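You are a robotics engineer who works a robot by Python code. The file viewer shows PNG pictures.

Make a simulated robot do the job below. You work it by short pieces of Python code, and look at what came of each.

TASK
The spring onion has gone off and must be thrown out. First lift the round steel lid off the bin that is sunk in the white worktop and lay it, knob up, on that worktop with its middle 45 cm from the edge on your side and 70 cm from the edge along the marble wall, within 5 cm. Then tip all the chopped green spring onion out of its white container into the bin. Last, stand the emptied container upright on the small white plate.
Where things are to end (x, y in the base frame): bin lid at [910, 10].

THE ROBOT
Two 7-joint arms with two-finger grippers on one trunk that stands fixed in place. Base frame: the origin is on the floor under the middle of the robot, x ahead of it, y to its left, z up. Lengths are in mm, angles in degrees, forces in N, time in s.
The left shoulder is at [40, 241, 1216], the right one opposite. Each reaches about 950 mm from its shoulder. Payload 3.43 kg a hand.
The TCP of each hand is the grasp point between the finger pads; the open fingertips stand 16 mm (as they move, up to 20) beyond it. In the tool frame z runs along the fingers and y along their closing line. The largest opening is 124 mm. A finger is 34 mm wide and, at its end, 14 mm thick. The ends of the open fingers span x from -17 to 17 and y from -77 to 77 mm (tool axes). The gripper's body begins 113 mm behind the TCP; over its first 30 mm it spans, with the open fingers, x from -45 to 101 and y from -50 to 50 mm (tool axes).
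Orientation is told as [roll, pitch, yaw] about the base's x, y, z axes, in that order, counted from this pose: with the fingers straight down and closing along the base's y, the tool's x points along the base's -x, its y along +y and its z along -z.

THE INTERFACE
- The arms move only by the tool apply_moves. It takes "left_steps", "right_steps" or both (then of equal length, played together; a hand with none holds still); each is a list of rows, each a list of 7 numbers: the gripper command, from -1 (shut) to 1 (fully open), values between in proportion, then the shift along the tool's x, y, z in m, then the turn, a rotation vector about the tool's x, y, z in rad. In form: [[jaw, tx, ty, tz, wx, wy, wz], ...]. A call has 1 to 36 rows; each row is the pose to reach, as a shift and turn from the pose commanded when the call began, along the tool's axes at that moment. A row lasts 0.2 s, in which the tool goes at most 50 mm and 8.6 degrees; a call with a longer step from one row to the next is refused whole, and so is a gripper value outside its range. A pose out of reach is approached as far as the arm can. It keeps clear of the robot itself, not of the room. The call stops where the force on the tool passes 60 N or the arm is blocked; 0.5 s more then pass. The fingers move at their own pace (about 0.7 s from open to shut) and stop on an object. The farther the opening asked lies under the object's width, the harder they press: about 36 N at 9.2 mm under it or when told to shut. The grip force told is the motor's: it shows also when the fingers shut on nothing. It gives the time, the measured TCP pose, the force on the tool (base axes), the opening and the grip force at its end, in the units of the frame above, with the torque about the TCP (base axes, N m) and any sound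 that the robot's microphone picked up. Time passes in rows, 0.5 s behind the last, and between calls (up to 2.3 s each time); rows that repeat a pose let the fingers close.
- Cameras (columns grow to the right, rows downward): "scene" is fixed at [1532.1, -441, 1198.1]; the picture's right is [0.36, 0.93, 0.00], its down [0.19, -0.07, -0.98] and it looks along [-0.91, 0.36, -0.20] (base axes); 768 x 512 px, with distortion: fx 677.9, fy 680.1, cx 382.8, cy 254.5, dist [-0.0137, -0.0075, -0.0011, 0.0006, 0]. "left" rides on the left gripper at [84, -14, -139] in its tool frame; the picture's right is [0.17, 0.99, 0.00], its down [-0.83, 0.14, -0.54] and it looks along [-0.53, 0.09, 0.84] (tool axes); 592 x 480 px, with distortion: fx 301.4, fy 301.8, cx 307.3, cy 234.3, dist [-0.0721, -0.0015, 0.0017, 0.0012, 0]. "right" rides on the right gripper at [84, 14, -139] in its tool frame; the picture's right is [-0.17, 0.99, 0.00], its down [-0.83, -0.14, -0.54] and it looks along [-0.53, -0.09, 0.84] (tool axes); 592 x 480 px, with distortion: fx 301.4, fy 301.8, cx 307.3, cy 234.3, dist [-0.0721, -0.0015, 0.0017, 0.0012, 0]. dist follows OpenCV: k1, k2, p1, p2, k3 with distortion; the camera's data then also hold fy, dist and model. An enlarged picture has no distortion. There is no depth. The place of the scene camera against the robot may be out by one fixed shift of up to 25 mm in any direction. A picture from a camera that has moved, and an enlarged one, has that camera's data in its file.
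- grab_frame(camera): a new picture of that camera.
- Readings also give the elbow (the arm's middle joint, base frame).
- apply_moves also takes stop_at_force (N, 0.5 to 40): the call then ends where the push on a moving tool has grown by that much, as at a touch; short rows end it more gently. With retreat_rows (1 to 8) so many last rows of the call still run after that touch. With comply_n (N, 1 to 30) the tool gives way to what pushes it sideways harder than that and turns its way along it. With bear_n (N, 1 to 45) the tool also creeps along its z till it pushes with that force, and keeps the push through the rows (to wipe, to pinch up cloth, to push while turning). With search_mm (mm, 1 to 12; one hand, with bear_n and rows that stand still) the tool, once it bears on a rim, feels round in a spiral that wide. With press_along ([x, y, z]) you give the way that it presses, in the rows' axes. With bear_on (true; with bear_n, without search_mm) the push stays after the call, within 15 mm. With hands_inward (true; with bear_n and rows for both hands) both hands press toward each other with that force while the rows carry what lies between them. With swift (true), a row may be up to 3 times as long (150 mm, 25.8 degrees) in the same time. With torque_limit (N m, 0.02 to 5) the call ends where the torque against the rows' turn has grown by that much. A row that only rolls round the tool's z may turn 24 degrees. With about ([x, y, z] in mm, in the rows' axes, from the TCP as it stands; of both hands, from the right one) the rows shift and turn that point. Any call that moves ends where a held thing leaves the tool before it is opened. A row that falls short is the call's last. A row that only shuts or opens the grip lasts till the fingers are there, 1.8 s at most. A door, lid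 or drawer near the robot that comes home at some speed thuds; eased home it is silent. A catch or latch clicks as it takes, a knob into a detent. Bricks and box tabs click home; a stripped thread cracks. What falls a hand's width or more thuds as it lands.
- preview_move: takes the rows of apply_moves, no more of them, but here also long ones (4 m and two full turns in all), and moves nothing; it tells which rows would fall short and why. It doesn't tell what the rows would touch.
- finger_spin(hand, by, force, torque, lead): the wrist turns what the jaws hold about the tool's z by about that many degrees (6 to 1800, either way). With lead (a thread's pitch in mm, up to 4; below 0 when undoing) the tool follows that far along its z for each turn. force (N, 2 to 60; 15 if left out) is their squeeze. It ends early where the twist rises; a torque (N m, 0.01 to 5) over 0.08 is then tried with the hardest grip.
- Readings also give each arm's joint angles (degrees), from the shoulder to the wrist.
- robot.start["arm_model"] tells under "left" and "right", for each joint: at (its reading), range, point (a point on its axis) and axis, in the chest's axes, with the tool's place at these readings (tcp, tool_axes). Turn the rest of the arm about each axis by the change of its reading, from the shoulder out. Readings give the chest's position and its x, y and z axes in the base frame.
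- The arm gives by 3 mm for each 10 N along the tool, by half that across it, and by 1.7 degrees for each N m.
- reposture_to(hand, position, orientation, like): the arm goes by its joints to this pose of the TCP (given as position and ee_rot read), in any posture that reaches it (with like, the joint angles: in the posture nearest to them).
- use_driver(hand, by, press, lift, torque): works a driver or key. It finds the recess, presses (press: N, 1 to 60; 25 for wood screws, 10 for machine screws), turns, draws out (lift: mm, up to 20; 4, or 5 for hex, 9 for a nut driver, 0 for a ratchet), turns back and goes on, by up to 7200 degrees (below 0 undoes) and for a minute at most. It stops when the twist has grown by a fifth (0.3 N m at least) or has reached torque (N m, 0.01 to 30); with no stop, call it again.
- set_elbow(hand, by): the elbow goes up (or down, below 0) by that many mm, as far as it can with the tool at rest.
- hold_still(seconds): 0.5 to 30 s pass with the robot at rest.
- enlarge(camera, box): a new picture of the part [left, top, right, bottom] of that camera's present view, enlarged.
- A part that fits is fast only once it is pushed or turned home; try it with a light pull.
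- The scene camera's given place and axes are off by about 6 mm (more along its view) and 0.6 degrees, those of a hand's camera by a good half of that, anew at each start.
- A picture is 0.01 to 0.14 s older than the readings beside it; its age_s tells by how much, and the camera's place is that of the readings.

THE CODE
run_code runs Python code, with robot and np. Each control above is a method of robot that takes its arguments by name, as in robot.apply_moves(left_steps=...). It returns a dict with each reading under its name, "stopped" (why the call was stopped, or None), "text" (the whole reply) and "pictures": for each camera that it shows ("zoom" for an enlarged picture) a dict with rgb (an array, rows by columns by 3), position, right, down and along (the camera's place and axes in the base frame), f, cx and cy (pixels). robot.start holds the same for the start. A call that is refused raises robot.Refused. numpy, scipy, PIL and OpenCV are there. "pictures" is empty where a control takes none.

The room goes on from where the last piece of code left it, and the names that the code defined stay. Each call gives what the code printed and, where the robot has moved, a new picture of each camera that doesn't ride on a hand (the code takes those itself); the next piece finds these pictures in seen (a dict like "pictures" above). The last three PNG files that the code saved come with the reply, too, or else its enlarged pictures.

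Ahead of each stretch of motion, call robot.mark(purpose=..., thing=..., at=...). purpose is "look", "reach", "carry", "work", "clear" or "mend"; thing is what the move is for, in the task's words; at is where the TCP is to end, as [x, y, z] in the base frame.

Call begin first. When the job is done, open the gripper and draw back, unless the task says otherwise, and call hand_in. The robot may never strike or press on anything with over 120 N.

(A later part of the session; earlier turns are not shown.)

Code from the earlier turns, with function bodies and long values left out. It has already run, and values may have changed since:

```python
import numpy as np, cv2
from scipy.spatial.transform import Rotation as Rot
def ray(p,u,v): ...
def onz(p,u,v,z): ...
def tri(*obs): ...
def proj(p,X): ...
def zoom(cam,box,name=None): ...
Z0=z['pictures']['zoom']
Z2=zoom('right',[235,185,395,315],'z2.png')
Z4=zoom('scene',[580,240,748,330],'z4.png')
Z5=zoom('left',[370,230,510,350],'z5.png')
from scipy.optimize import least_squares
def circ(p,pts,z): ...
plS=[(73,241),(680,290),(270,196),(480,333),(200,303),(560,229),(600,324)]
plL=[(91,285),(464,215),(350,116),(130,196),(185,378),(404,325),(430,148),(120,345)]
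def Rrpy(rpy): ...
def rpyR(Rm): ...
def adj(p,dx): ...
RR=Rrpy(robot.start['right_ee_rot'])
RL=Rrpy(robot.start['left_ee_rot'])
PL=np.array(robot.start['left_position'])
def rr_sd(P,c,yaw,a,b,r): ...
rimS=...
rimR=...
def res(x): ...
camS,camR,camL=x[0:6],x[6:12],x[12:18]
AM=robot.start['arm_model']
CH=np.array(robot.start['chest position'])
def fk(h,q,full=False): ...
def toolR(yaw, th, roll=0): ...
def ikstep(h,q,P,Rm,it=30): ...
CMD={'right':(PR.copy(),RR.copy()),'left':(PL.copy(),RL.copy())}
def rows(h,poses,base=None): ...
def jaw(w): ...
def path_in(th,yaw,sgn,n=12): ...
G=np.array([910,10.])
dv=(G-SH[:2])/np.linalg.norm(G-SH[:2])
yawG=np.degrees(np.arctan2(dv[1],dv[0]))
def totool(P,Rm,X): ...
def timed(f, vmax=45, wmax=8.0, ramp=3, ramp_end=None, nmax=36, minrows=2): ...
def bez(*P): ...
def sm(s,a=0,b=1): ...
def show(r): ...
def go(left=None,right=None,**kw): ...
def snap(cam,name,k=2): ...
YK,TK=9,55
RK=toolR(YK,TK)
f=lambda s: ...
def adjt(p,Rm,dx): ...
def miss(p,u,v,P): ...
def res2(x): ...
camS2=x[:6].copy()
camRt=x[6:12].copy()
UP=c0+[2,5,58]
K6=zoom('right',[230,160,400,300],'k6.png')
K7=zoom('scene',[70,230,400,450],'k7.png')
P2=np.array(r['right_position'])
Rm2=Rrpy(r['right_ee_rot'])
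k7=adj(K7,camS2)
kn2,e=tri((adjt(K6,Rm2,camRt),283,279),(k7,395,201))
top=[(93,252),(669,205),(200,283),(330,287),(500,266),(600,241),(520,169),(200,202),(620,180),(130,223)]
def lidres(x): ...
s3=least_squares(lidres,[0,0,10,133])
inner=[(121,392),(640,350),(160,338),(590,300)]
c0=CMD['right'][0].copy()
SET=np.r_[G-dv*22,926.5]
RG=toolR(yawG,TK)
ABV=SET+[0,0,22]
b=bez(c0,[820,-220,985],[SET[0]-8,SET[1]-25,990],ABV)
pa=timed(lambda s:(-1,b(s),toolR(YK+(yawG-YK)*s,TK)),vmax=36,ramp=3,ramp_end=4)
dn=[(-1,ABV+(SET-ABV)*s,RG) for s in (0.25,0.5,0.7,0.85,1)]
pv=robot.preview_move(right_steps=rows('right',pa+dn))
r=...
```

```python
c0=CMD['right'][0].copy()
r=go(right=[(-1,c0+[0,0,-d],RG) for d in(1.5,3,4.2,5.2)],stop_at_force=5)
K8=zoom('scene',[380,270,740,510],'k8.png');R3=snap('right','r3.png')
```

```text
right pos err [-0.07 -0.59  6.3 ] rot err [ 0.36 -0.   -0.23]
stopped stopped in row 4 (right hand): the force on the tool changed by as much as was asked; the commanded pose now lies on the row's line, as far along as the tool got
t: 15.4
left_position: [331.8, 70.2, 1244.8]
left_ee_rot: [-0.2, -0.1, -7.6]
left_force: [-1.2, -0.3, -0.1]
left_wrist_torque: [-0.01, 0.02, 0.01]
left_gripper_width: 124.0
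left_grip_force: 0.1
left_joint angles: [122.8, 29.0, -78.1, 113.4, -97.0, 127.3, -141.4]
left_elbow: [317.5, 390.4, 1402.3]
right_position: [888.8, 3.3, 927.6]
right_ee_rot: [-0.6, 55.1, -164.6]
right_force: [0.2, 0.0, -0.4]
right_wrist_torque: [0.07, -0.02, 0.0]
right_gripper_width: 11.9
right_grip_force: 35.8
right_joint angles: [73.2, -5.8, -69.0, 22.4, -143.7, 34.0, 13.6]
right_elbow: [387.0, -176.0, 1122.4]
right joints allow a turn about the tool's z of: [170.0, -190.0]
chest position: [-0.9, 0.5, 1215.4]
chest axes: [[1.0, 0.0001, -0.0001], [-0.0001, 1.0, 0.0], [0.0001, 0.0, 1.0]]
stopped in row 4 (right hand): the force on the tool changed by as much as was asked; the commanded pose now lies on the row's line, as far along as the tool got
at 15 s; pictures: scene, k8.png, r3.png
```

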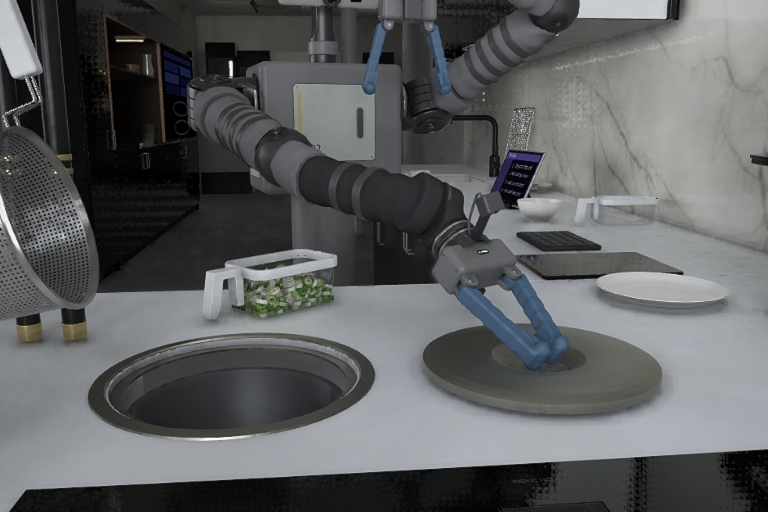

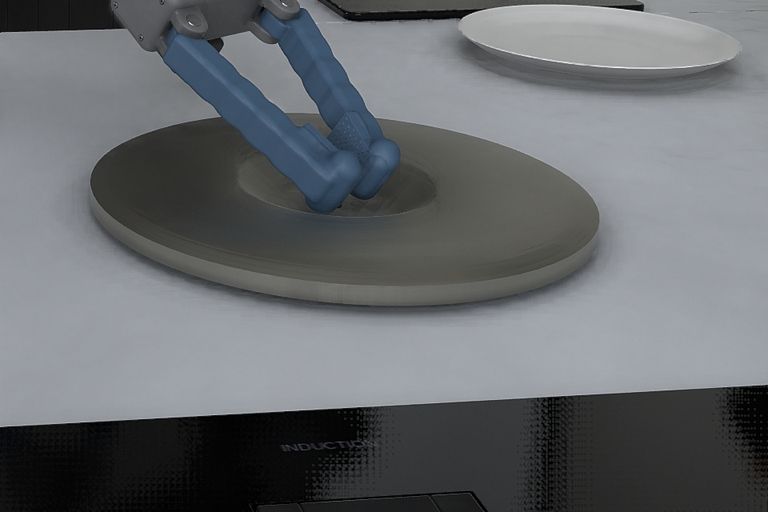

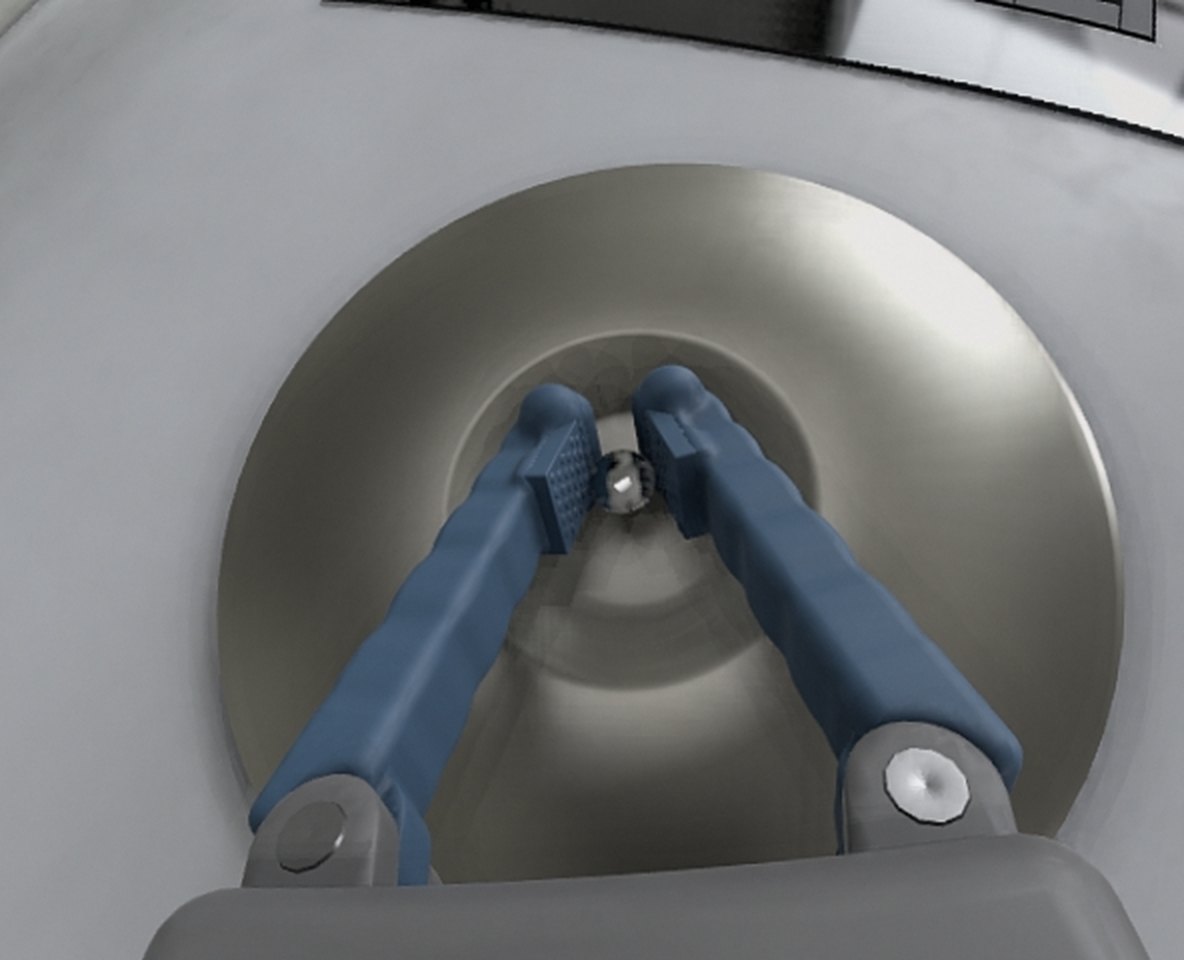

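```python
def Rz(a): return Rot.from_euler('z',a,degrees=True).as_matrix()
def contR(yaw,nose=0,roll=0): return Rot.from_euler('ZYX',[yaw,nose,roll],degrees=True).as_matrix()  # x long axis toward the handle, z up
CC=np.array([499.5,-210,899.5]);CY=-66.;TC=73
T_in_C=np.array([-40,0,39.]);R_in_C=toolR(0,TC)
def tcp_of(Cp,CR,pt=(0,0,0)): return (np.array(Cp)+CR@(T_in_C-np.array(pt)),CR@R_in_C)
BIN=np.array([780,-328.8]);PLATE=np.array([687,362,908.])
def left_in(sgn,n=10):
    Pg,Rg=tcp_of(CC,contR(CY));pre=Pg-Rg[:,2]*85+[0,0,25]
    b=bez(PL,PL+[60,20,-80],pre+[-20,40,90],pre)
    return [(1,b(s),toolR(-7.6+(CY+7.6)*s,TC*s,180*sgn*(1-s))) for s in np.linspace(0,1,n+1)[1:]]+[(1,Pg,Rg)]
def pourpose(ang,side,yaw=-38,zl=972):
    # side +1: over the wall at container -y (robot's right)
    CR=contR(yaw,15*sm(ang,60,170),side*ang);lip=np.array([0,-side*48,72.])
    L=np.r_[BIN,zl]+Rz(yaw)@np.array([-8,side*(28-10*sm(ang,90,170)),0])
    return tcp_of(L,CR,lip)
def seq(sgn,side,yaw=-38):
    p=left_in(sgn)
    p.append((0,*tcp_of(CC+[0,0,45],contR(CY))))
    p+= [(0,*pourpose(a,side,yaw)) for a in(10,40,70,100,130,150,170,130,90,45)]
    p+= [(0,*tcp_of([700,-100,990],contR(-28))),(0,*tcp_of([680,150,990],contR(-12))),(0,*tcp_of(PLATE+[0,0,40],contR(0))),(0,*tcp_of(PLATE,contR(0)))]
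    return p
for sgn in(1,-1):
    for side in(1,-1):
        p=seq(sgn,side)
        try: print(sgn,side,robot.preview_move(left_steps=rows('left',p))['text'])
        except Exception as e: print(sgn,side,e)
for sgn,side in((1,1),(1,-1),(-1,1),(-1,-1)):
    q=np.array(robot.start['left_joint angles']);prev=(1,PL,RL);print(sgn,side)
    for i,(j,P,Rm) in enumerate(seq(sgn,side)):
        dv_=Rot.from_matrix(Rm@prev[2].T).as_rotvec()
        for s in np.linspace(0,1,7)[1:]: q,e1,e2=ikstep('left',q,prev[1]+(P-prev[1])*s,Rot.from_rotvec(dv_*s).as_matrix()@prev[2],8)
        prev=(j,P,Rm)
        if i in(4,9,10,12,14,16,18,25): print(i+1,q.round(0),round(e1,1),round(e2,1),fk('left',q,True)[2][[3,5]].round(0).tolist(),P.round(0))
```

```text
1 1 left hand would fall short: row 9, 13, 14, 15, 16, 17, 18, 19, 20, 21, 22, 23, 24, 25 (row 9: joint 5 at its end (1 is at the shoulder); short by 30.0 mm and 16.0 degrees; another posture of the arm reaches the last pose)
1 -1 left hand would fall short: row 9, 13, 14, 15, 16, 17, 18, 19, 20, 21, 22, 23, 24, 25, 26 (row 9: joint 5 at its end (1 is at the shoulder); short by 30.0 mm and 16.0 degrees; another posture of the arm reaches the last pose)
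-1 1 left hand would fall short: row 2, 3, 4, 5, 6, 7, 8, 9, 10, 11, 12, 13, 14, 15, 16, 17, 18, 19, 20, 21, 22, 23, 24, 25, 26 (row 2: joint 7 at its end (1 is at the shoulder); short by 4.0 mm and 3.0 degrees; another posture of the arm reaches the last pose)
-1 -1 left hand would fall short: row 2, 3, 4, 5, 6, 7, 8, 9, 10, 11, 12, 13, 14, 15, 16, 17, 18, 19, 20, 21, 22, 23, 24, 25, 26 (row 2: joint 7 at its end (1 is at the shoulder); short by 4.0 mm and 3.0 degrees; another posture of the arm reaches the last pose)
1 1
5 [  96.   33.  -74.  139. -139.  104.  -53.] 0.0 0.0 [[361.0, 416.0, 1259.0], [290.0, 95.0, 1317.0]] [ 407.    8. 1120.]
10 [  36.   33.  -60.  126. -153.   44.    1.] 0.0 0.0 [[245.0, 416.0, 965.0], [355.0, 115.0, 1060.0]] [450. -99. 988.]
11 [  37.   20.  -64.  110. -156.   39.   -1.] 0.0 0.0 [[262.0, 342.0, 941.0], [388.0, 41.0, 1010.0]] [ 483. -173.  938.]
13 [  57.  -18.  -47.   36. -164.   20.    6.] 13.7 11.0 [[340.0, 106.0, 1050.0], [600.0, -101.0, 1020.0]] [ 792. -235.  948.]
15 [  93.  -23. -147.   43. -164.   45.   62.] 73.5 21.8 [[372.0, 83.0, 1205.0], [581.0, -123.0, 1043.0]] [ 789. -240. 1006.]
17 [  94.  -23. -147.   45. -164.   55.    6.] 158.5 33.7 [[372.0, 83.0, 1212.0], [576.0, -125.0, 1047.0]] [ 762. -292. 1036.]
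19 [  94.  -23. -147.   50. -164.   58.  -19.] 192.5 52.4 [[372.0, 83.0, 1211.0], [555.0, -128.0, 1027.0]] [ 737. -325. 1022.]
26 [ 115.   50. -147.  125. -164.   73.  114.] 125.0 47.8 [[276.0, 511.0, 1299.0], [392.0, 282.0, 1086.0]] [647. 362. 947.]
1 -1
5 [  96.   33.  -74.  139. -139.  104.  -53.] 0.0 0.0 [[361.0, 416.0, 1259.0], [290.0, 95.0, 1317.0]] [ 407.    8. 1120.]
10 [  36.   33.  -60.  126. -153.   44.    1.] 0.0 0.0 [[245.0, 416.0, 965.0], [355.0, 115.0, 1060.0]] [450. -99. 988.]
11 [  37.   20.  -64.  110. -156.   39.   -1.] 0.0 0.0 [[262.0, 342.0, 941.0], [388.0, 41.0, 1010.0]] [ 483. -173.  938.]
13 [  57.  -23.  -62.   38. -164.   25.   51.] 32.0 27.4 [[321.0, 73.0, 1049.0], [532.0, -184.0, 1013.0]] [ 692. -363.  948.]
15 [  60.  -20.  -63.   41. -132.    6.   63.] 0.0 0.0 [[338.0, 93.0, 1058.0], [553.0, -162.0, 1032.0]] [ 696. -359. 1006.]
17 [ 70. -16. -85.  36. -97. -12. 125.] 0.0 0.0 [[365.0, 112.0, 1100.0], [586.0, -130.0, 1034.0]] [ 740. -320. 1036.]
19 [ 61. -17. -66.  36. -79. -12. 124.] 0.0 0.0 [[347.0, 105.0, 1064.0], [581.0, -128.0, 1014.0]] [ 766. -288. 1022.]
26 [ 115.   50. -147.  125. -164.   73.  114.] 125.0 47.8 [[276.0, 511.0, 1299.0], [392.0, 282.0, 1086.0]] [647. 362. 947.]
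-1 1
5 [ 168.    5. -145.  139. -111.    9. -172.] 0.0 0.0 [[141.0, 255.0, 1570.0], [290.0, 95.0, 1317.0]] [ 407.    8. 1120.]
10 [ 121.  -23. -147.  144. -164.  137. -172.] 282.9 109.8 [[337.0, 83.0, 1365.0], [196.0, 70.0, 1063.0]] [450. -99. 988.]
11 [ 120.  -23. -147.  133. -164.  123. -172.] 294.3 107.8 [[339.0, 83.0, 1360.0], [239.0, 31.0, 1046.0]] [ 483. -173.  938.]
13 [  92.  -23. -147.   38. -164.   22. -172.] 27.1 79.0 [[372.0, 83.0, 1199.0], [596.0, -118.0, 1053.0]] [ 792. -235.  948.]
15 [ 122.  -23.  147.  144.  164. -164.   -2.] 877.1 131.1 [[347.0, 114.0, 1374.0], [288.0, 323.0, 1120.0]] [ 789. -240. 1006.]
17 [135. -23. 147. 144. 164.  84.  69.] 777.8 55.1 [[302.0, 114.0, 1442.0], [304.0, 323.0, 1181.0]] [ 762. -292. 1036.]
19 [152. -23. 147. 144. 164. 115. -13.] 871.4 75.0 [[228.0, 114.0, 1506.0], [303.0, 323.0, 1256.0]] [ 737. -325. 1022.]
26 [112.  -6. 147. 114. 142.  91. 172.] 72.2 14.2 [[391.0, 221.0, 1328.0], [406.0, 403.0, 1048.0]] [647. 362. 947.]
-1 -1
5 [ 168.    5. -145.  139. -111.    9. -172.] 0.0 0.0 [[141.0, 255.0, 1570.0], [290.0, 95.0, 1317.0]] [ 407.    8. 1120.]
10 [ 121.  -23. -147.  144. -164.  137. -172.] 282.9 109.8 [[337.0, 83.0, 1365.0], [196.0, 70.0, 1063.0]] [450. -99. 988.]
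11 [ 120.  -23. -147.  133. -164.  123. -172.] 294.3 107.8 [[339.0, 83.0, 1360.0], [239.0, 31.0, 1046.0]] [ 483. -173.  938.]
13 [  94.  -23. -147.   48. -164.   39. -172.] 178.9 67.6 [[372.0, 83.0, 1213.0], [561.0, -127.0, 1034.0]] [ 692. -363.  948.]
15 [ 100.  -23. -147.   62. -164.   55. -111.] 191.1 79.0 [[371.0, 83.0, 1249.0], [520.0, -129.0, 1038.0]] [ 696. -359. 1006.]
17 [  98.  -23. -147.   57. -164.   60.  -49.] 173.7 81.1 [[372.0, 83.0, 1236.0], [535.0, -130.0, 1036.0]] [ 740. -320. 1036.]
19 [  93.  -23. -147.   49. -164.   54.  -22.] 143.0 66.6 [[372.0, 83.0, 1208.0], [556.0, -128.0, 1024.0]] [ 766. -288. 1022.]
26 [ 133.   -2. -147.  139. -164.   75. -172.] 324.7 54.4 [[325.0, 209.0, 1448.0], [291.0, 87.0, 1138.0]] [647. 362. 947.]
at 15 s; pictures: scene
```

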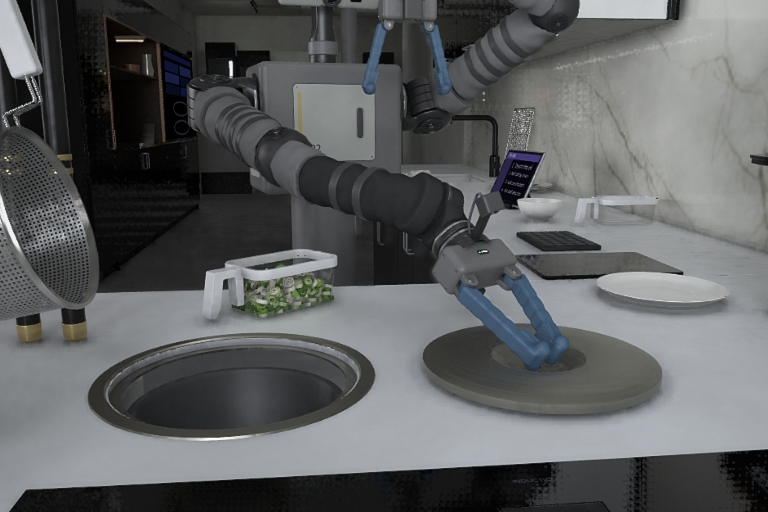

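```python
def axang(a,t): return Rot.from_rotvec(a*t).as_matrix()
def arm_solutions(h,P,Rm,sw):
    m=AM[h];pts_=np.array(m['point']);ax=np.array(m['axis']);ax=ax/np.linalg.norm(ax,axis=1)[:,None];at=np.array(m['at'])
    S=pts_[1]+CH;W0=pts_[5]+CH;T0=np.array(m['tool_axes']).T;W=P+Rm@(T0.T@(pts_[5]-np.array(m['tcp'])))
    d=np.linalg.norm(W-S);E=pts_[3]+CH
    from scipy.optimize import brentq
    g=lambda q4:np.linalg.norm(E+axang(ax[3],np.radians(q4-at[3]))@(W0-E)-S)-d
    if g(12)<0 or g(150)>0: return []
    q4=brentq(g,12,150);W1=E+axang(ax[3],np.radians(q4-at[3]))@(W0-E)
    n=(W-S)/d;dn=np.array([0,0,-1.]);dn-=n*(dn@n);dn/=np.linalg.norm(dn);side=np.cross(dn,n)*(1 if h=='left' else -1)
    if (side[1]<0)==(h=='left'): side=-side
    e=np.cos(np.radians(sw))*dn+np.sin(np.radians(sw))*side
    n1=(W1-S)/d;e1=E-S;e1=e1-n1*(e1@n1);e1/=np.linalg.norm(e1)
    Rs=np.c_[n,e,np.cross(n,e)]@np.c_[n1,e1,np.cross(n1,e1)].T
    def three(a1,a2,a3,M):
        v=M@a3;c=a1@a2;al=(a1@v-c*(a2@a3))/(1-c*c);be=(a2@a3-c*(a1@v))/(1-c*c);cr=np.cross(a1,a2)
        g2=(1-al*al-be*be-2*al*be*c)/(cr@cr)
        if g2<0:return []
        out=[]
        def ang(a,u,w):
            u=u-a*(a@u);w=w-a*(a@w);return np.arctan2(a@np.cross(u,w),u@w)
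        for sg in(1,-1):
            z_=al*a1+be*a2+sg*np.sqrt(g2)*cr;t2=ang(a2,a3,z_);t1=ang(a1,z_,v)
            M3=(axang(a1,t1)@axang(a2,t2)).T@M;out.append(np.degrees([t1,t2,Rot.from_matrix(M3).as_rotvec()@a3]))
        return out
    wrap=lambda a:(a+180)%360-180
    sols=[]
    for s3_ in three(ax[0],ax[1],ax[2],Rs):
        qs=wrap(at[:3]+s3_)
        if not(-66<qs[0]<170 and -40<qs[1]<90): continue
        M=(Rs@axang(ax[3],np.radians(q4-at[3]))).T@Rm@T0.T
        for w3 in three(ax[4],ax[5],ax[6],M): sols.append((np.r_[qs,q4,wrap(at[4:]+w3)],S+Rs@(E-S)))
    return sols
def table(name,P,Rm,sws=(30,50,70,90,110,130),h='left'):
    print(name,P.round(0))
    for sw in sws:
        s=sorted(arm_solutions(h,P,Rm,sw),key=lambda a:-a[0][5])
        if s: print('  ',sw,s[0][0][:4].round(0),'A',s[0][0][4:].round(0),'B',s[-1][0][4:].round(0),'elbow',s[0][1].round(0))
Pg,Rg=tcp_of(CC,contR(CY))
table('pre',Pg-Rg[:,2]*85+[0,0,25],Rg);table('grasp',Pg,Rg)
for a in(20,70,120,170): table('pour %d'%a,*pourpose(a,-1))
table('plate',*tcp_of(PLATE,contR(0)));table('plate-15',*tcp_of(PLATE,contR(-15)));table('plate+15',*tcp_of(PLATE,contR(15)))
```

```text
pre [450. -99. 988.]
   30 [ 19.  20. -40. 126.] A [-151.   61.  -27.] B [  62.  -61. -174.] elbow [180. 345. 892.]
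   50 [ 33.  31. -56. 126.] A [-152.   46.   -3.] B [  52.  -46. -159.] elbow [235. 408. 952.]
   70 [ 52.  38. -78. 126.] A [-164.   35.   27.] B [  33.  -35. -135.] elbow [ 289.  441. 1033.]
   90 [  74.   38. -101.  126.] A [169.  30.  68.] B [  5. -30. -97.] elbow [ 335.  442. 1125.]
   110 [  93.   31. -123.  126.] A [142.  36. 104.] B [-19. -36. -57.] elbow [ 368.  410. 1217.]
   130 [ 107.   20. -140.  126.] A [126.  49. 126.] B [-29. -49. -29.] elbow [ 383.  348. 1298.]
grasp [ 483. -173.  938.]
   30 [ 24.  13. -49. 110.] A [-153.   50.  -24.] B [  53.  -50. -178.] elbow [210. 299. 895.]
   50 [ 38.  21. -66. 110.] A [-157.   37.    2.] B [  42.  -37. -158.] elbow [269. 347. 948.]
   70 [ 55.  25. -85. 110.] A [-173.   29.   38.] B [  22.  -29. -128.] elbow [ 324.  369. 1020.]
   90 [  72.   24. -104.  110.] A [160.  29.  79.] B [ -5. -29. -87.] elbow [ 369.  361. 1101.]
   110 [  87.   18. -122.  110.] A [138.  37. 110.] B [-23. -37. -51.] elbow [ 397.  326. 1183.]
   130 [ 100.    7. -138.  110.] A [127.  49. 130.] B [-27. -49. -25.] elbow [ 406.  268. 1255.]
pour 20 [ 690. -366.  957.]
   30 [ 54. -27. -53.  38.] A [177.  22.  42.] B [   8.  -22. -126.] elbow [ 307.   54. 1045.]
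   50 [ 60. -24. -69.  38.] A [176.  22.  64.] B [   7.  -22. -105.] elbow [ 326.   67. 1063.]
   70 [ 66. -22. -85.  38.] A [175.  22.  85.] B [  6. -22. -84.] elbow [ 341.   73. 1088.]
   90 [  73.  -23. -102.   38.] A [173.  22. 106.] B [  4. -22. -63.] elbow [ 351.   71. 1116.]
   110 [  80.  -25. -118.   38.] A [172.  22. 127.] B [  3. -22. -42.] elbow [ 353.   61. 1144.]
   130 [  85.  -29. -135.   38.] A [171.  23. 148.] B [  3. -23. -21.] elbow [ 348.   46. 1168.]
pour 70 [ 696. -359. 1006.]
   30 [ 55. -22. -50.  41.] A [-124.   12.   37.] B [  62.  -12. -137.] elbow [ 321.   79. 1042.]
   50 [ 61. -19. -66.  41.] A [-139.    5.   75.] B [  44.   -5. -103.] elbow [ 341.   95. 1062.]
   70 [ 67. -17. -83.  41.] A [135.   5. 179.] B [-42.  -5.   2.] elbow [ 357.  103. 1089.]
   90 [  74.  -17. -100.   41.] A [ 118.   12. -148.] B [-56. -12.  38.] elbow [ 367.  102. 1119.]
   110 [  81.  -20. -117.   41.] A [ 119.   19. -133.] B [-52. -19.  57.] elbow [ 370.   92. 1150.]
   130 [  87.  -23. -134.   41.] A [ 123.   26. -122.] B [-43. -26.  71.] elbow [ 366.   75. 1177.]
pour 120 [ 731. -328. 1035.]
   30 [ 57. -21. -47.  37.] A [-72.  10.  37.] B [ 113.  -10. -138.] elbow [ 333.   88. 1054.]
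   50 [ 62. -18. -64.  37.] A [ -4.   5. -10.] B [178.  -5. 173.] elbow [ 349.  103. 1071.]
   70 [ 68. -16. -82.  37.] A [ 65.  10. -63.] B [-110.  -10.  122.] elbow [ 362.  111. 1094.]
   90 [ 75. -16. -99.  37.] A [ 88.  17. -71.] B [-83. -17. 118.] elbow [ 371.  111. 1121.]
   110 [  81.  -18. -116.   37.] A [101.  25. -69.] B [-66. -25. 124.] elbow [ 374.  103. 1147.]
   130 [  86.  -21. -134.   37.] A [113.  32. -64.] B [-51. -32. 132.] elbow [ 372.   87. 1171.]
pour 170 [ 766. -288. 1022.]
   30 [ 56. -21. -47.  36.] A [ 74.   4. -57.] B [-104.   -4.  125.] elbow [ 330.   91. 1046.]
   50 [ 61. -17. -65.  36.] A [ 95.  12. -63.] B [-80. -12. 123.] elbow [ 346.  105. 1063.]
   70 [ 67. -16. -82.  36.] A [105.  19. -58.] B [-65. -19. 132.] elbow [ 359.  112. 1085.]
   90 [  73.  -16. -100.   36.] A [114.  26. -51.] B [-53. -26. 142.] elbow [ 368.  111. 1110.]
   110 [  79.  -18. -117.   36.] A [124.  32. -44.] B [-40. -32. 152.] elbow [ 372.  103. 1135.]
   130 [  84.  -21. -135.   36.] A [133.  37. -35.] B [-28. -37. 163.] elbow [ 370.   88. 1158.]
plate [647. 362. 947.]
   30 [  6.  27.   0. 113.] A [-179.   52.    0.] B [  29.  -52. -152.] elbow [106. 406. 894.]
   50 [  8.  43. -13. 113.] A [174.  48.  26.] B [  19.  -48. -128.] elbow [109. 484. 948.]
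   70 [ 18.  57. -32. 113.] A [164.  48.  53.] B [   9.  -48. -102.] elbow [ 130.  540. 1022.]
   90 [ 44.  68. -68. 113.] A [154.  51.  78.] B [  1. -51. -76.] elbow [ 165.  569. 1105.]
   110 [  86.   67. -119.  113.] A [146.  56.  99.] B [ -4. -56. -51.] elbow [ 210.  566. 1189.]
   130 [ 109.   55. -151.  113.] A [141.  64. 118.] B [ -5. -64. -28.] elbow [ 260.  533. 1262.]
plate-15 [648. 372. 947.]
   30 [  7.  29.   8. 106.] A [-144.   52.  -32.] B [ 63. -52. 175.] elbow [109. 421. 903.]
   50 [  6.  44.  -4. 106.] A [-143.   37.  -10.] B [  56.  -37. -171.] elbow [100. 494. 955.]
   70 [ 11.  59. -21. 106.] A [-155.   24.   22.] B [  37.  -24. -145.] elbow [ 109.  549. 1026.]
   90 [ 33.  71. -54. 106.] A [168.  20.  75.] B [ -2. -20. -95.] elbow [ 135.  579. 1107.]
   110 [  83.   73. -115.  106.] A [135.  28. 118.] B [-31. -28. -48.] elbow [ 175.  582. 1188.]
   130 [ 111.   61. -154.  106.] A [121.  41. 139.] B [-38. -41. -20.] elbow [ 225.  557. 1258.]
plate+15 [648. 352. 947.]
   30 [ 10.  25. -11. 114.] A [148.  66.  22.] B [   5.  -66. -122.] elbow [129. 392. 893.]
   50 [ 16.  40. -26. 114.] A [146.  72.  40.] B [   6.  -72. -100.] elbow [148. 468. 947.]
   70 [ 30.  53. -49. 114.] A [145.  77.  57.] B [  8. -77. -80.] elbow [ 179.  521. 1021.]
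   90 [ 57.  60. -83. 114.] A [146.  81.  74.] B [ 12. -81. -59.] elbow [ 220.  543. 1105.]
   110 [  87.   56. -121.  114.] A [148.  85.  91.] B [ 17. -85. -40.] elbow [ 265.  532. 1189.]
   130 [ 105.   45. -147.  114.] A [152.  87. 109.] B [ 22. -87. -21.] elbow [ 309.  489. 1263.]
at 15 s; pictures: none, as the robot has not moved
```

```python
c0,Rc0=CMD['right'];c0=c0.copy();PARK=np.array([430,-385,1170.])
e0=Rot.from_matrix(Rc0@toolR(yawG,TK).T).as_rotvec()
op=[(jaw(32),c0,Rc0)]
b=bez(c0,c0+[-25,-7,110],[640,-200,1130],PARK)
pa=timed(lambda s:(jaw(32)+(1-jaw(32))*sm(s,0.2,0.7),b(s),Rot.from_rotvec(e0*(1-s)).as_matrix()@toolR(yawG+(24-yawG)*s,TK+5*s)),vmax=47,ramp=3,ramp_end=3);print(len(pa),[p[1].round(0).tolist() for p in pa[:5]])
pv=robot.preview_move(right_steps=rows('right',op+pa));print(pv['text'])
if 'every row' in pv['text']:
    robot.mark(purpose='clear',thing='bin lid',at=[float(v) for v in PARK])
    r=go(right=op+pa)
    R4=snap('right','r4.png');L3=snap('left','l3.png');K9=zoom('scene',[380,270,740,510],'k9.png')
```

```text
18 [[886.0, 2.0, 938.0], [877.0, -3.0, 958.0], [859.0, -16.0, 983.0], [831.0, -38.0, 1010.0], [802.0, -62.0, 1033.0]]
every row is in reach
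right pos err [ 1.7 -1.8 -0.6] rot err [-0.31 -0.03  0.18]
stopped None
t: 20.2
left_position: [331.7, 70.2, 1244.9]
left_ee_rot: [-0.2, -0.1, -7.6]
left_force: [-0.4, -0.9, -0.1]
left_wrist_torque: [0.01, -0.03, 0.02]
left_gripper_width: 124.0
left_grip_force: 0.0
left_joint angles: [122.8, 29.0, -78.1, 113.4, -97.0, 127.3, -141.4]
left_elbow: [317.5, 390.4, 1402.3]
right_position: [431.7, -386.8, 1169.4]
right_ee_rot: [0.6, 59.9, -155.3]
right_force: [0.1, -0.7, 0.5]
right_wrist_torque: [-0.01, -0.02, -0.03]
right_gripper_width: 121.8
right_grip_force: 0.2
right_joint angles: [83.8, 112.3, -69.6, 137.4, -92.5, 44.4, -7.9]
right_elbow: [-68.8, -589.2, 1240.7]
right joints allow a turn about the tool's z of: [180.0, -160.0]
chest position: [1.3, -0.6, 1215.0]
chest axes: [[1.0, 0.0, 0.0], [0.0, 1.0, 0.0], [0.0, 0.0, 1.0]]
at 20 s; pictures: scene, r4.png, l3.png, k9.png
```

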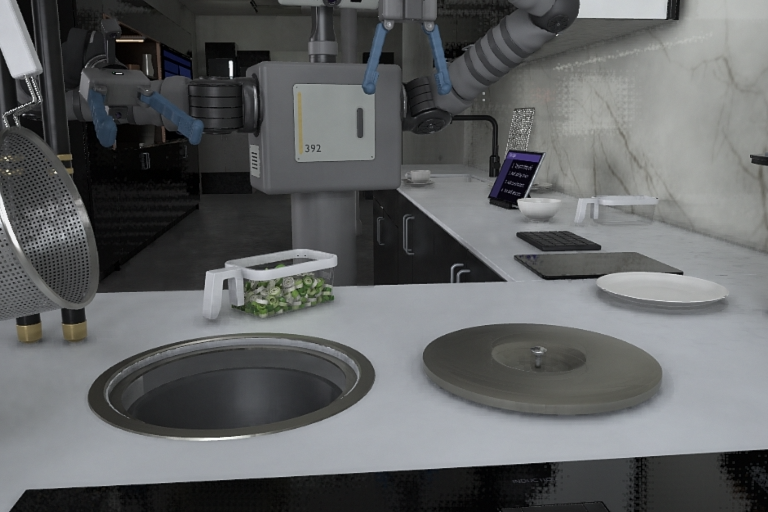

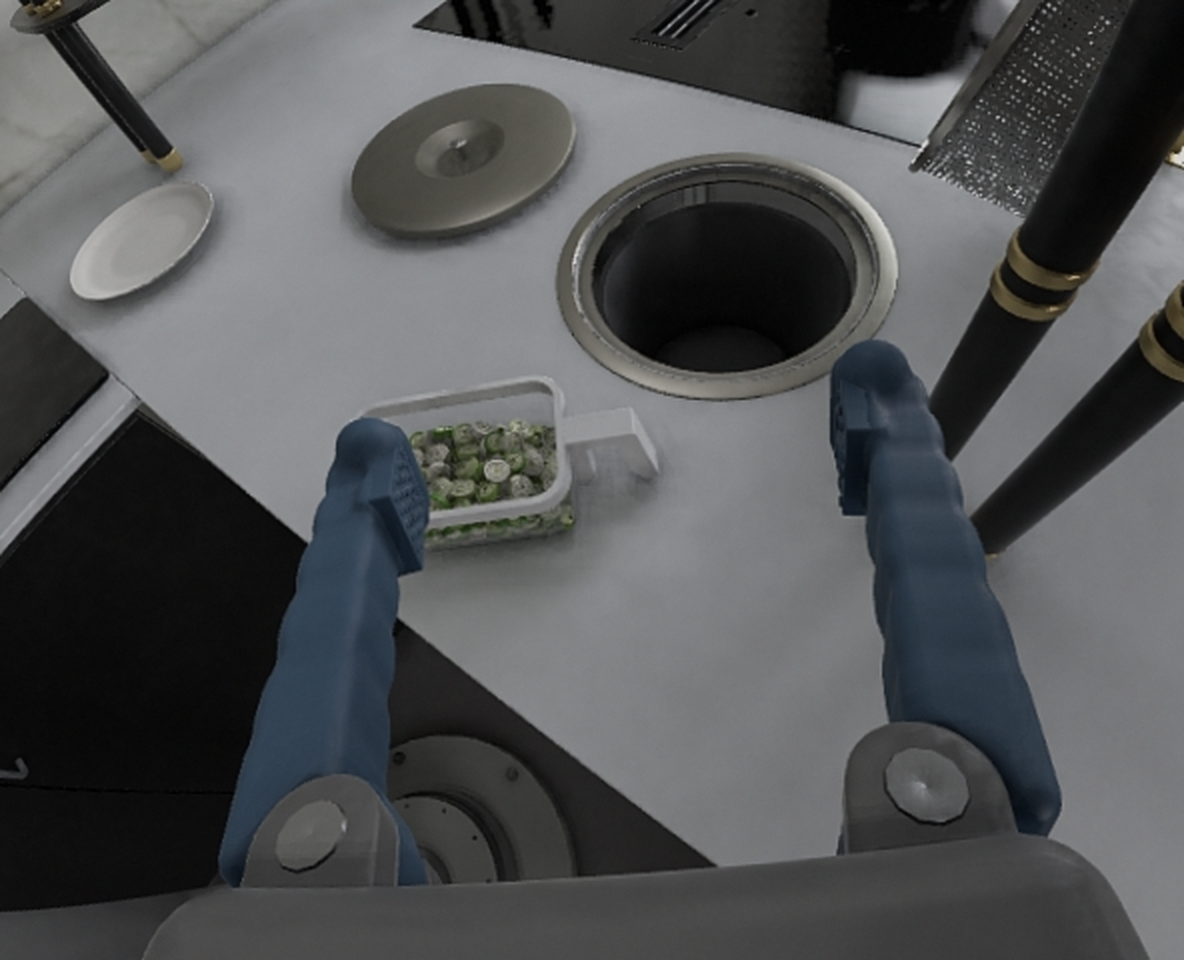

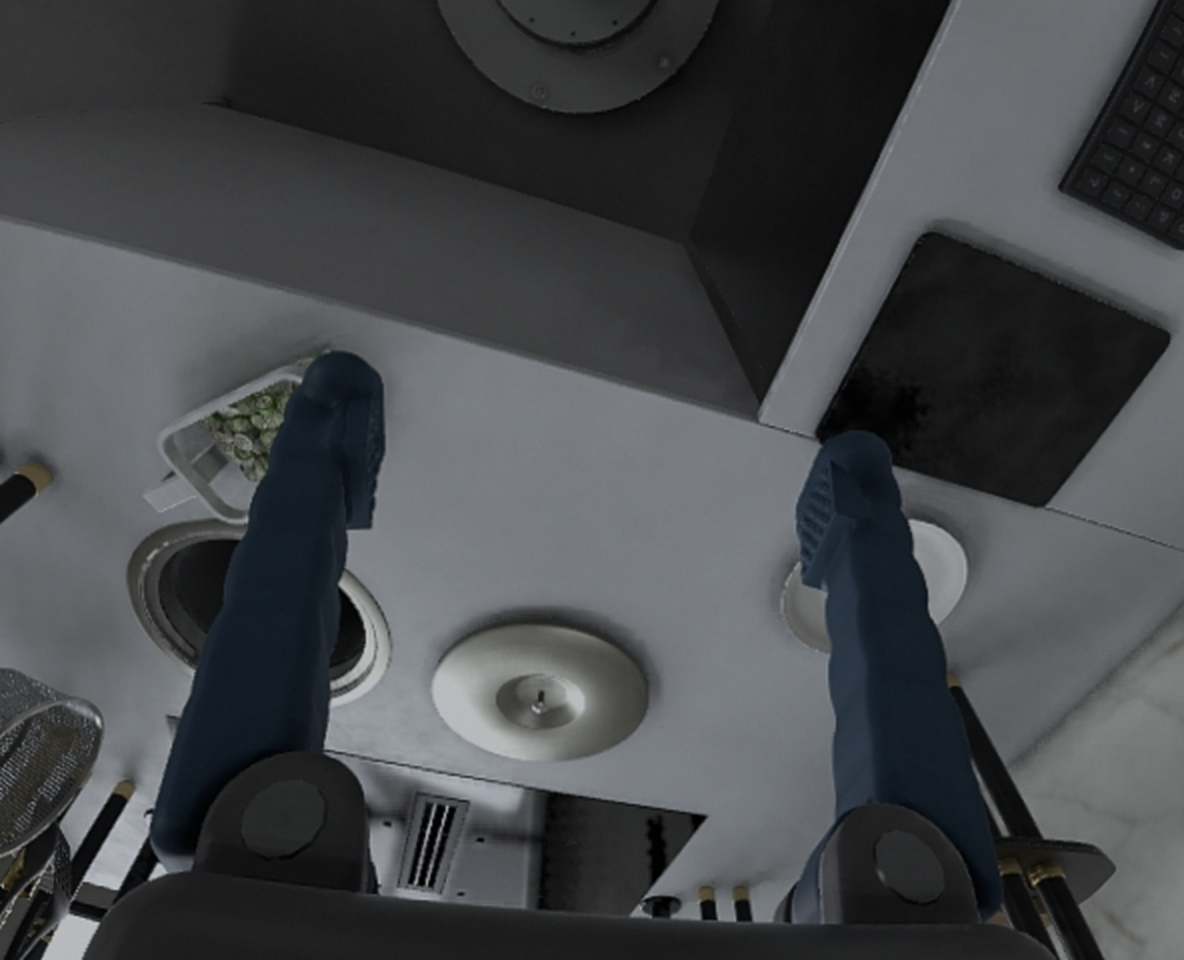

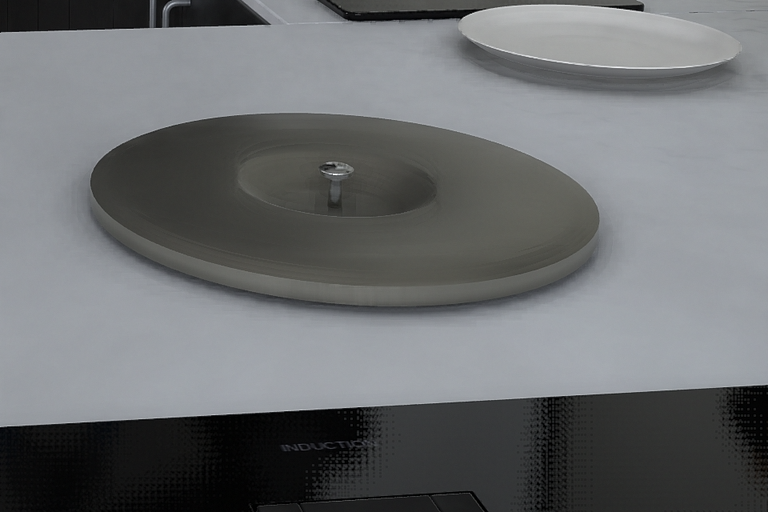

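```python
P4=np.array(r['right_position']);Rm4=Rrpy(r['right_ee_rot'])
r4=adjt(R4,Rm4,camRt)
kn3,e=tri((adj(K9,camS2),336,171),(r4,459/2,143/2),(adj(L3,camL),539/2,708/2));print('lid knob',kn3,e,'off goal',np.linalg.norm(kn3[:2]-G))
k7=adj(K9,camS2);kn2=kn3;top=[(91,183),(599,218),(290,113),(400,286),(200,261),(540,265),(480,137),(150,131)]
s3=least_squares(lidres,[0,0,10,133]);print(np.degrees(s3.x[:2]),s3.x[2:],s3.fun)
M1=zoom('right',[165,170,345,290],'m1.png');M2=zoom('right',[20,70,130,165],'m2.png');M3=zoom('scene',[565,180,675,235],'m3.png')
```

```text
lid knob [887.4  -0.9 922.2] [1.6, 4.4, 3.2] off goal 25.09123352886424
[-0.3  -0.56] [  6.92 133.18] [-1.17  1.01 -0.27 -0.01  0.63 -0.72 -0.19  0.72]
at 20 s; pictures: m1.png, m2.png, m3.png
```

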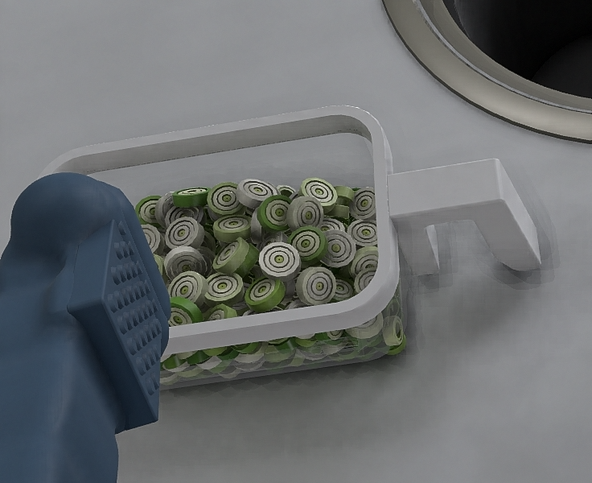

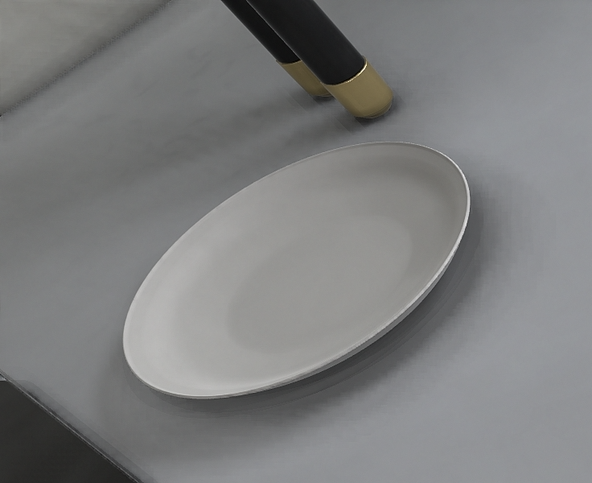

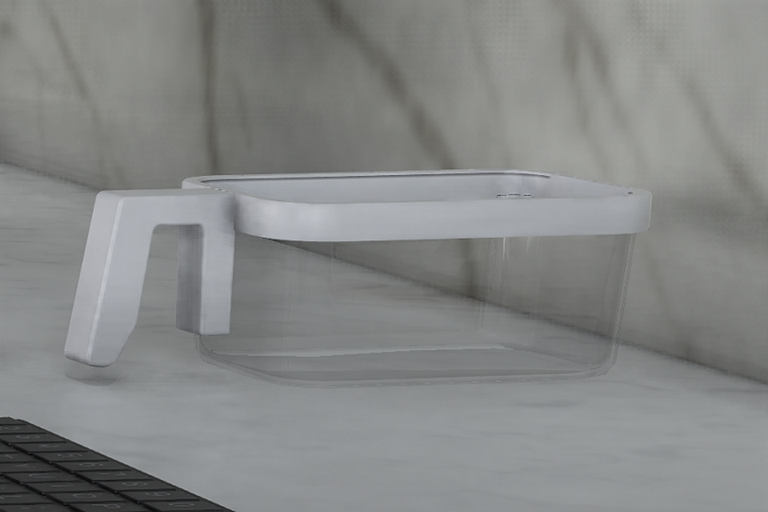

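```python
rimM=[(46,172),(70,152),(110,141),(200,128),(300,111),(345,105),(372,116),(386,145),(392,200),(397,255),(385,297),(355,314),(300,320),(200,336)]
z0=adj(Z0,camS2);z2=adjt(Z2,RR,camRt);m1=adjt(M1,Rm4,camRt)
def rc(co):
    return np.concatenate([rr_sd(np.array([onz(q,u,v,co[6]) for u,v in pp]),co[:2],*co[2:6])/w for q,pp,w in((z0,rimS,2),(z2,rimR,1),(m1,rimM,1))])
s4=least_squares(rc,[500,-210,np.radians(-66),80,51,22,971]);co=s4.x;print(co,np.degrees(co[2]),np.abs(s4.fun).max())
Cf=lambda X:(Rz(np.degrees(co[2])).T@(np.array(X)-np.r_[co[:2],899.5])).round(1)
h1=tri((z0,112,200),(z2,125,416),(m1,501,199));h2=tri((z0,143,207),(z2,156,438),(m1,498,159));print(h1,h2,Cf(h1[0]),Cf(h2[0]))
hb=tri((z0,128,399),(m1,538,238));print('handle foot',hb,Cf(hb[0]))
hb=tri((z0,96,385),(m1,541,266));print('handle foot',hb,Cf(hb[0]))
for q,u,v in[(z0,355,393),(z0,657,320),(z0,220,352),(m1,403,352),(z2,395,61),(z2,172,243)]: print('bottom corner piece',Cf(onz(q,u,v,902)))
plM=[(123,345),(470,200),(385,142),(200,399),(250,183),(160,258),(400,320),(300,377),(450,260)]
m2=adjt(M2,Rm4,camRt);z4=adj(Z4,camS2)
def rp(x): return [np.linalg.norm(onz(q,u,v,x[3])[:2]-x[:2])-x[2] for q,pp in((z4,plS),(m2,plM),(adj(Z5,camL),plL)) for u,v in pp]
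s5=least_squares(rp,[688,362,99,922]);print('plate',s5.x,np.abs(s5.fun).max())
for zz in(903,906,910):print('floor',zz,circ(m2,[(228,320),(412,238),(370,205),(270,355),(290,232),(370,312)],zz)[:2])
print('post',onz(m2,368,105,900),onz(m2,318,90,900))
qs=np.array(r['left_joint angles']);CC=np.r_[co[:2],899.5];CY=np.degrees(co[2])
Pg,Rg=tcp_of(CC,contR(CY));PREL=Pg-Rg[:,2]*85+[0,0,22]
for sw in(95,):
    qB=sorted(arm_solutions('left',PREL,Rg,sw),key=lambda a:a[0][5])[0][0];print(qB,PREL)
    for s in np.linspace(0,1,9):
        p_,R_,PP,A=fk('left',qs+(qB-qs)*s,True);print(round(s,2),p_.round(0),R_[:,2].round(2),'wrist',PP[5].round(0),'elbow',PP[3].round(0),'cam',(p_+R_@[101,0,-139]).round(0))
```

```text
[ 499.21 -212.16   -1.15   81.52   51.66   25.57  971.45] -65.71483406251915 3.3335587133095714
(array([ 544.2, -331.4,  970.6]), [0.7, 0.5, 0.4]) (array([ 562.2, -323.3,  970.9]), [0.7, 0.5, 1.1]) [127.2  -8.   71.1] [127.2  11.7  71.4]
handle foot (array([ 562.6, -333.7,  905.5]), [2.9, 2.9]) [136.9   7.8   6. ]
handle foot (array([ 547.7, -341.2,  907.5]), [1.7, 1.7]) [137.6  -8.9   8. ]
bottom corner piece [68.8 45.7  2.5]
bottom corner piece [-66.5  48.1   2.5]
bottom corner piece [ 72.6 -31.    2.5]
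bottom corner piece [ 70.6 -40.9   2.5]
bottom corner piece [-68.2 -37.9   2.5]
bottom corner piece [ 78.2 -33.3   2.5]
plate [687.44 359.08  99.78 920.77] 8.68509275091435
floor 903 (array([690.7, 363.9]), np.float64(57.0))
floor 906 (array([688.3, 358.1]), np.float64(56.5))
floor 910 (array([685.1, 350.4]), np.float64(56.0))
post [832.23 453.68 900.  ] [840.06 505.05 900.  ]
[  78.84   36.23 -107.52  126.15   -3.09  -31.81  -85.13] [ 449.33 -101.61  985.35]
0.0 [ 334.   69. 1246.] [-0. -0. -1.] wrist [ 334.   70. 1491.] elbow [ 319.  392. 1403.] cam [ 234.   83. 1385.]
0.12 [ 332.   28. 1201.] [-0.14 -0.18 -0.97] wrist [ 366.   71. 1439.] elbow [ 335.  397. 1373.] cam [ 252.   71. 1347.]
0.25 [ 319.  -19. 1169.] [-0.28 -0.38 -0.88] wrist [ 389.   74. 1385.] elbow [ 347.  402. 1341.] cam [ 262.   52. 1315.]
0.38 [ 308.  -65. 1153.] [-0.39 -0.58 -0.71] wrist [ 404.   77. 1328.] elbow [ 356.  407. 1309.] cam [ 270.   29. 1291.]
0.5 [ 311. -105. 1146.] [-0.41 -0.76 -0.5 ] wrist [ 410.   82. 1270.] elbow [ 361.  413. 1276.] cam [ 284.    7. 1274.]
0.62 [ 334. -133. 1138.] [-0.3  -0.9  -0.31] wrist [ 408.   88. 1213.] elbow [ 362.  418. 1243.] cam [ 309.  -11. 1256.]
0.75 [ 374. -144. 1112.] [-0.1  -0.98 -0.19] wrist [ 397.   95. 1157.] elbow [ 360.  423. 1210.] cam [ 343.  -21. 1228.]
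0.88 [ 418. -135. 1061.] [ 0.16 -0.97 -0.18] wrist [ 379.  103. 1105.] elbow [ 355.  428. 1178.] cam [ 379.  -21. 1183.]
1.0 [ 449. -102.  985.] [ 0.39 -0.87 -0.29] wrist [ 353.  112. 1057.] elbow [ 346.  434. 1146.] cam [ 407.   -7. 1123.]
at 20 s; pictures: none, as the robot has not moved
```

```python
CY=-65.4;Pg,Rg=tcp_of(CC,contR(CY));PREL=Pg-Rg[:,2]*92+[0,0,26]
qB=sorted(arm_solutions('left',PREL,Rg,98),key=lambda a:a[0][5])[0][0];print(qB,PREL,rpyR(Rg))
robot.mark(purpose='reach',thing='white container of spring onion',at=[float(v) for v in PREL])
r=robot.reposture_to(hand='left',position=[float(v) for v in PREL],orientation=[float(v) for v in rpyR(Rg)],like=[float(v) for v in qB]);show(r)
CMD['left']=(PREL.copy(),Rg.copy())
print(np.array(r['left_position'])-PREL,np.degrees(Rot.from_matrix(Rrpy(r['left_ee_rot'])@Rg.T).as_rotvec()))
L4=snap('left','l4.png');R5=snap('right','r5.png')
```

```text
[  82.34   36.52 -110.71  127.73   -5.62  -33.22  -79.8 ] [445.93 -95.8  991.4 ] [  0.   73.  114.6]
stopped None
t: 24.3
left_position: [445.8, -95.8, 990.8]
left_ee_rot: [0.0, 73.2, 114.6]
left_force: [0.1, 1.5, -0.3]
left_wrist_torque: [0.01, -0.02, -0.01]
left_gripper_width: 124.0
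left_grip_force: 0.0
left_joint angles: [82.5, 36.6, -110.9, 127.6, -6.4, -32.9, -79.3]
left_elbow: [347.5, 436.2, 1163.7]
right_position: [431.8, -387.0, 1169.6]
right_ee_rot: [0.6, 59.9, -155.4]
right_force: [0.3, 0.0, 0.0]
right_wrist_torque: [0.0, -0.01, -0.03]
right_gripper_width: 121.8
right_grip_force: 0.0
right_joint angles: [83.8, 112.3, -69.6, 137.4, -92.6, 44.5, -7.9]
right_elbow: [-68.8, -589.2, 1240.7]
chest position: [1.3, -0.6, 1215.0]
chest axes: [[1.0, 0.0, 0.0], [0.0, 1.0, 0.0], [0.0, 0.0, 1.0]]
[-0.13 -0.   -0.6 ] [-0.18 -0.08 -0.  ]
at 24 s; pictures: scene, l4.png, r5.png
```

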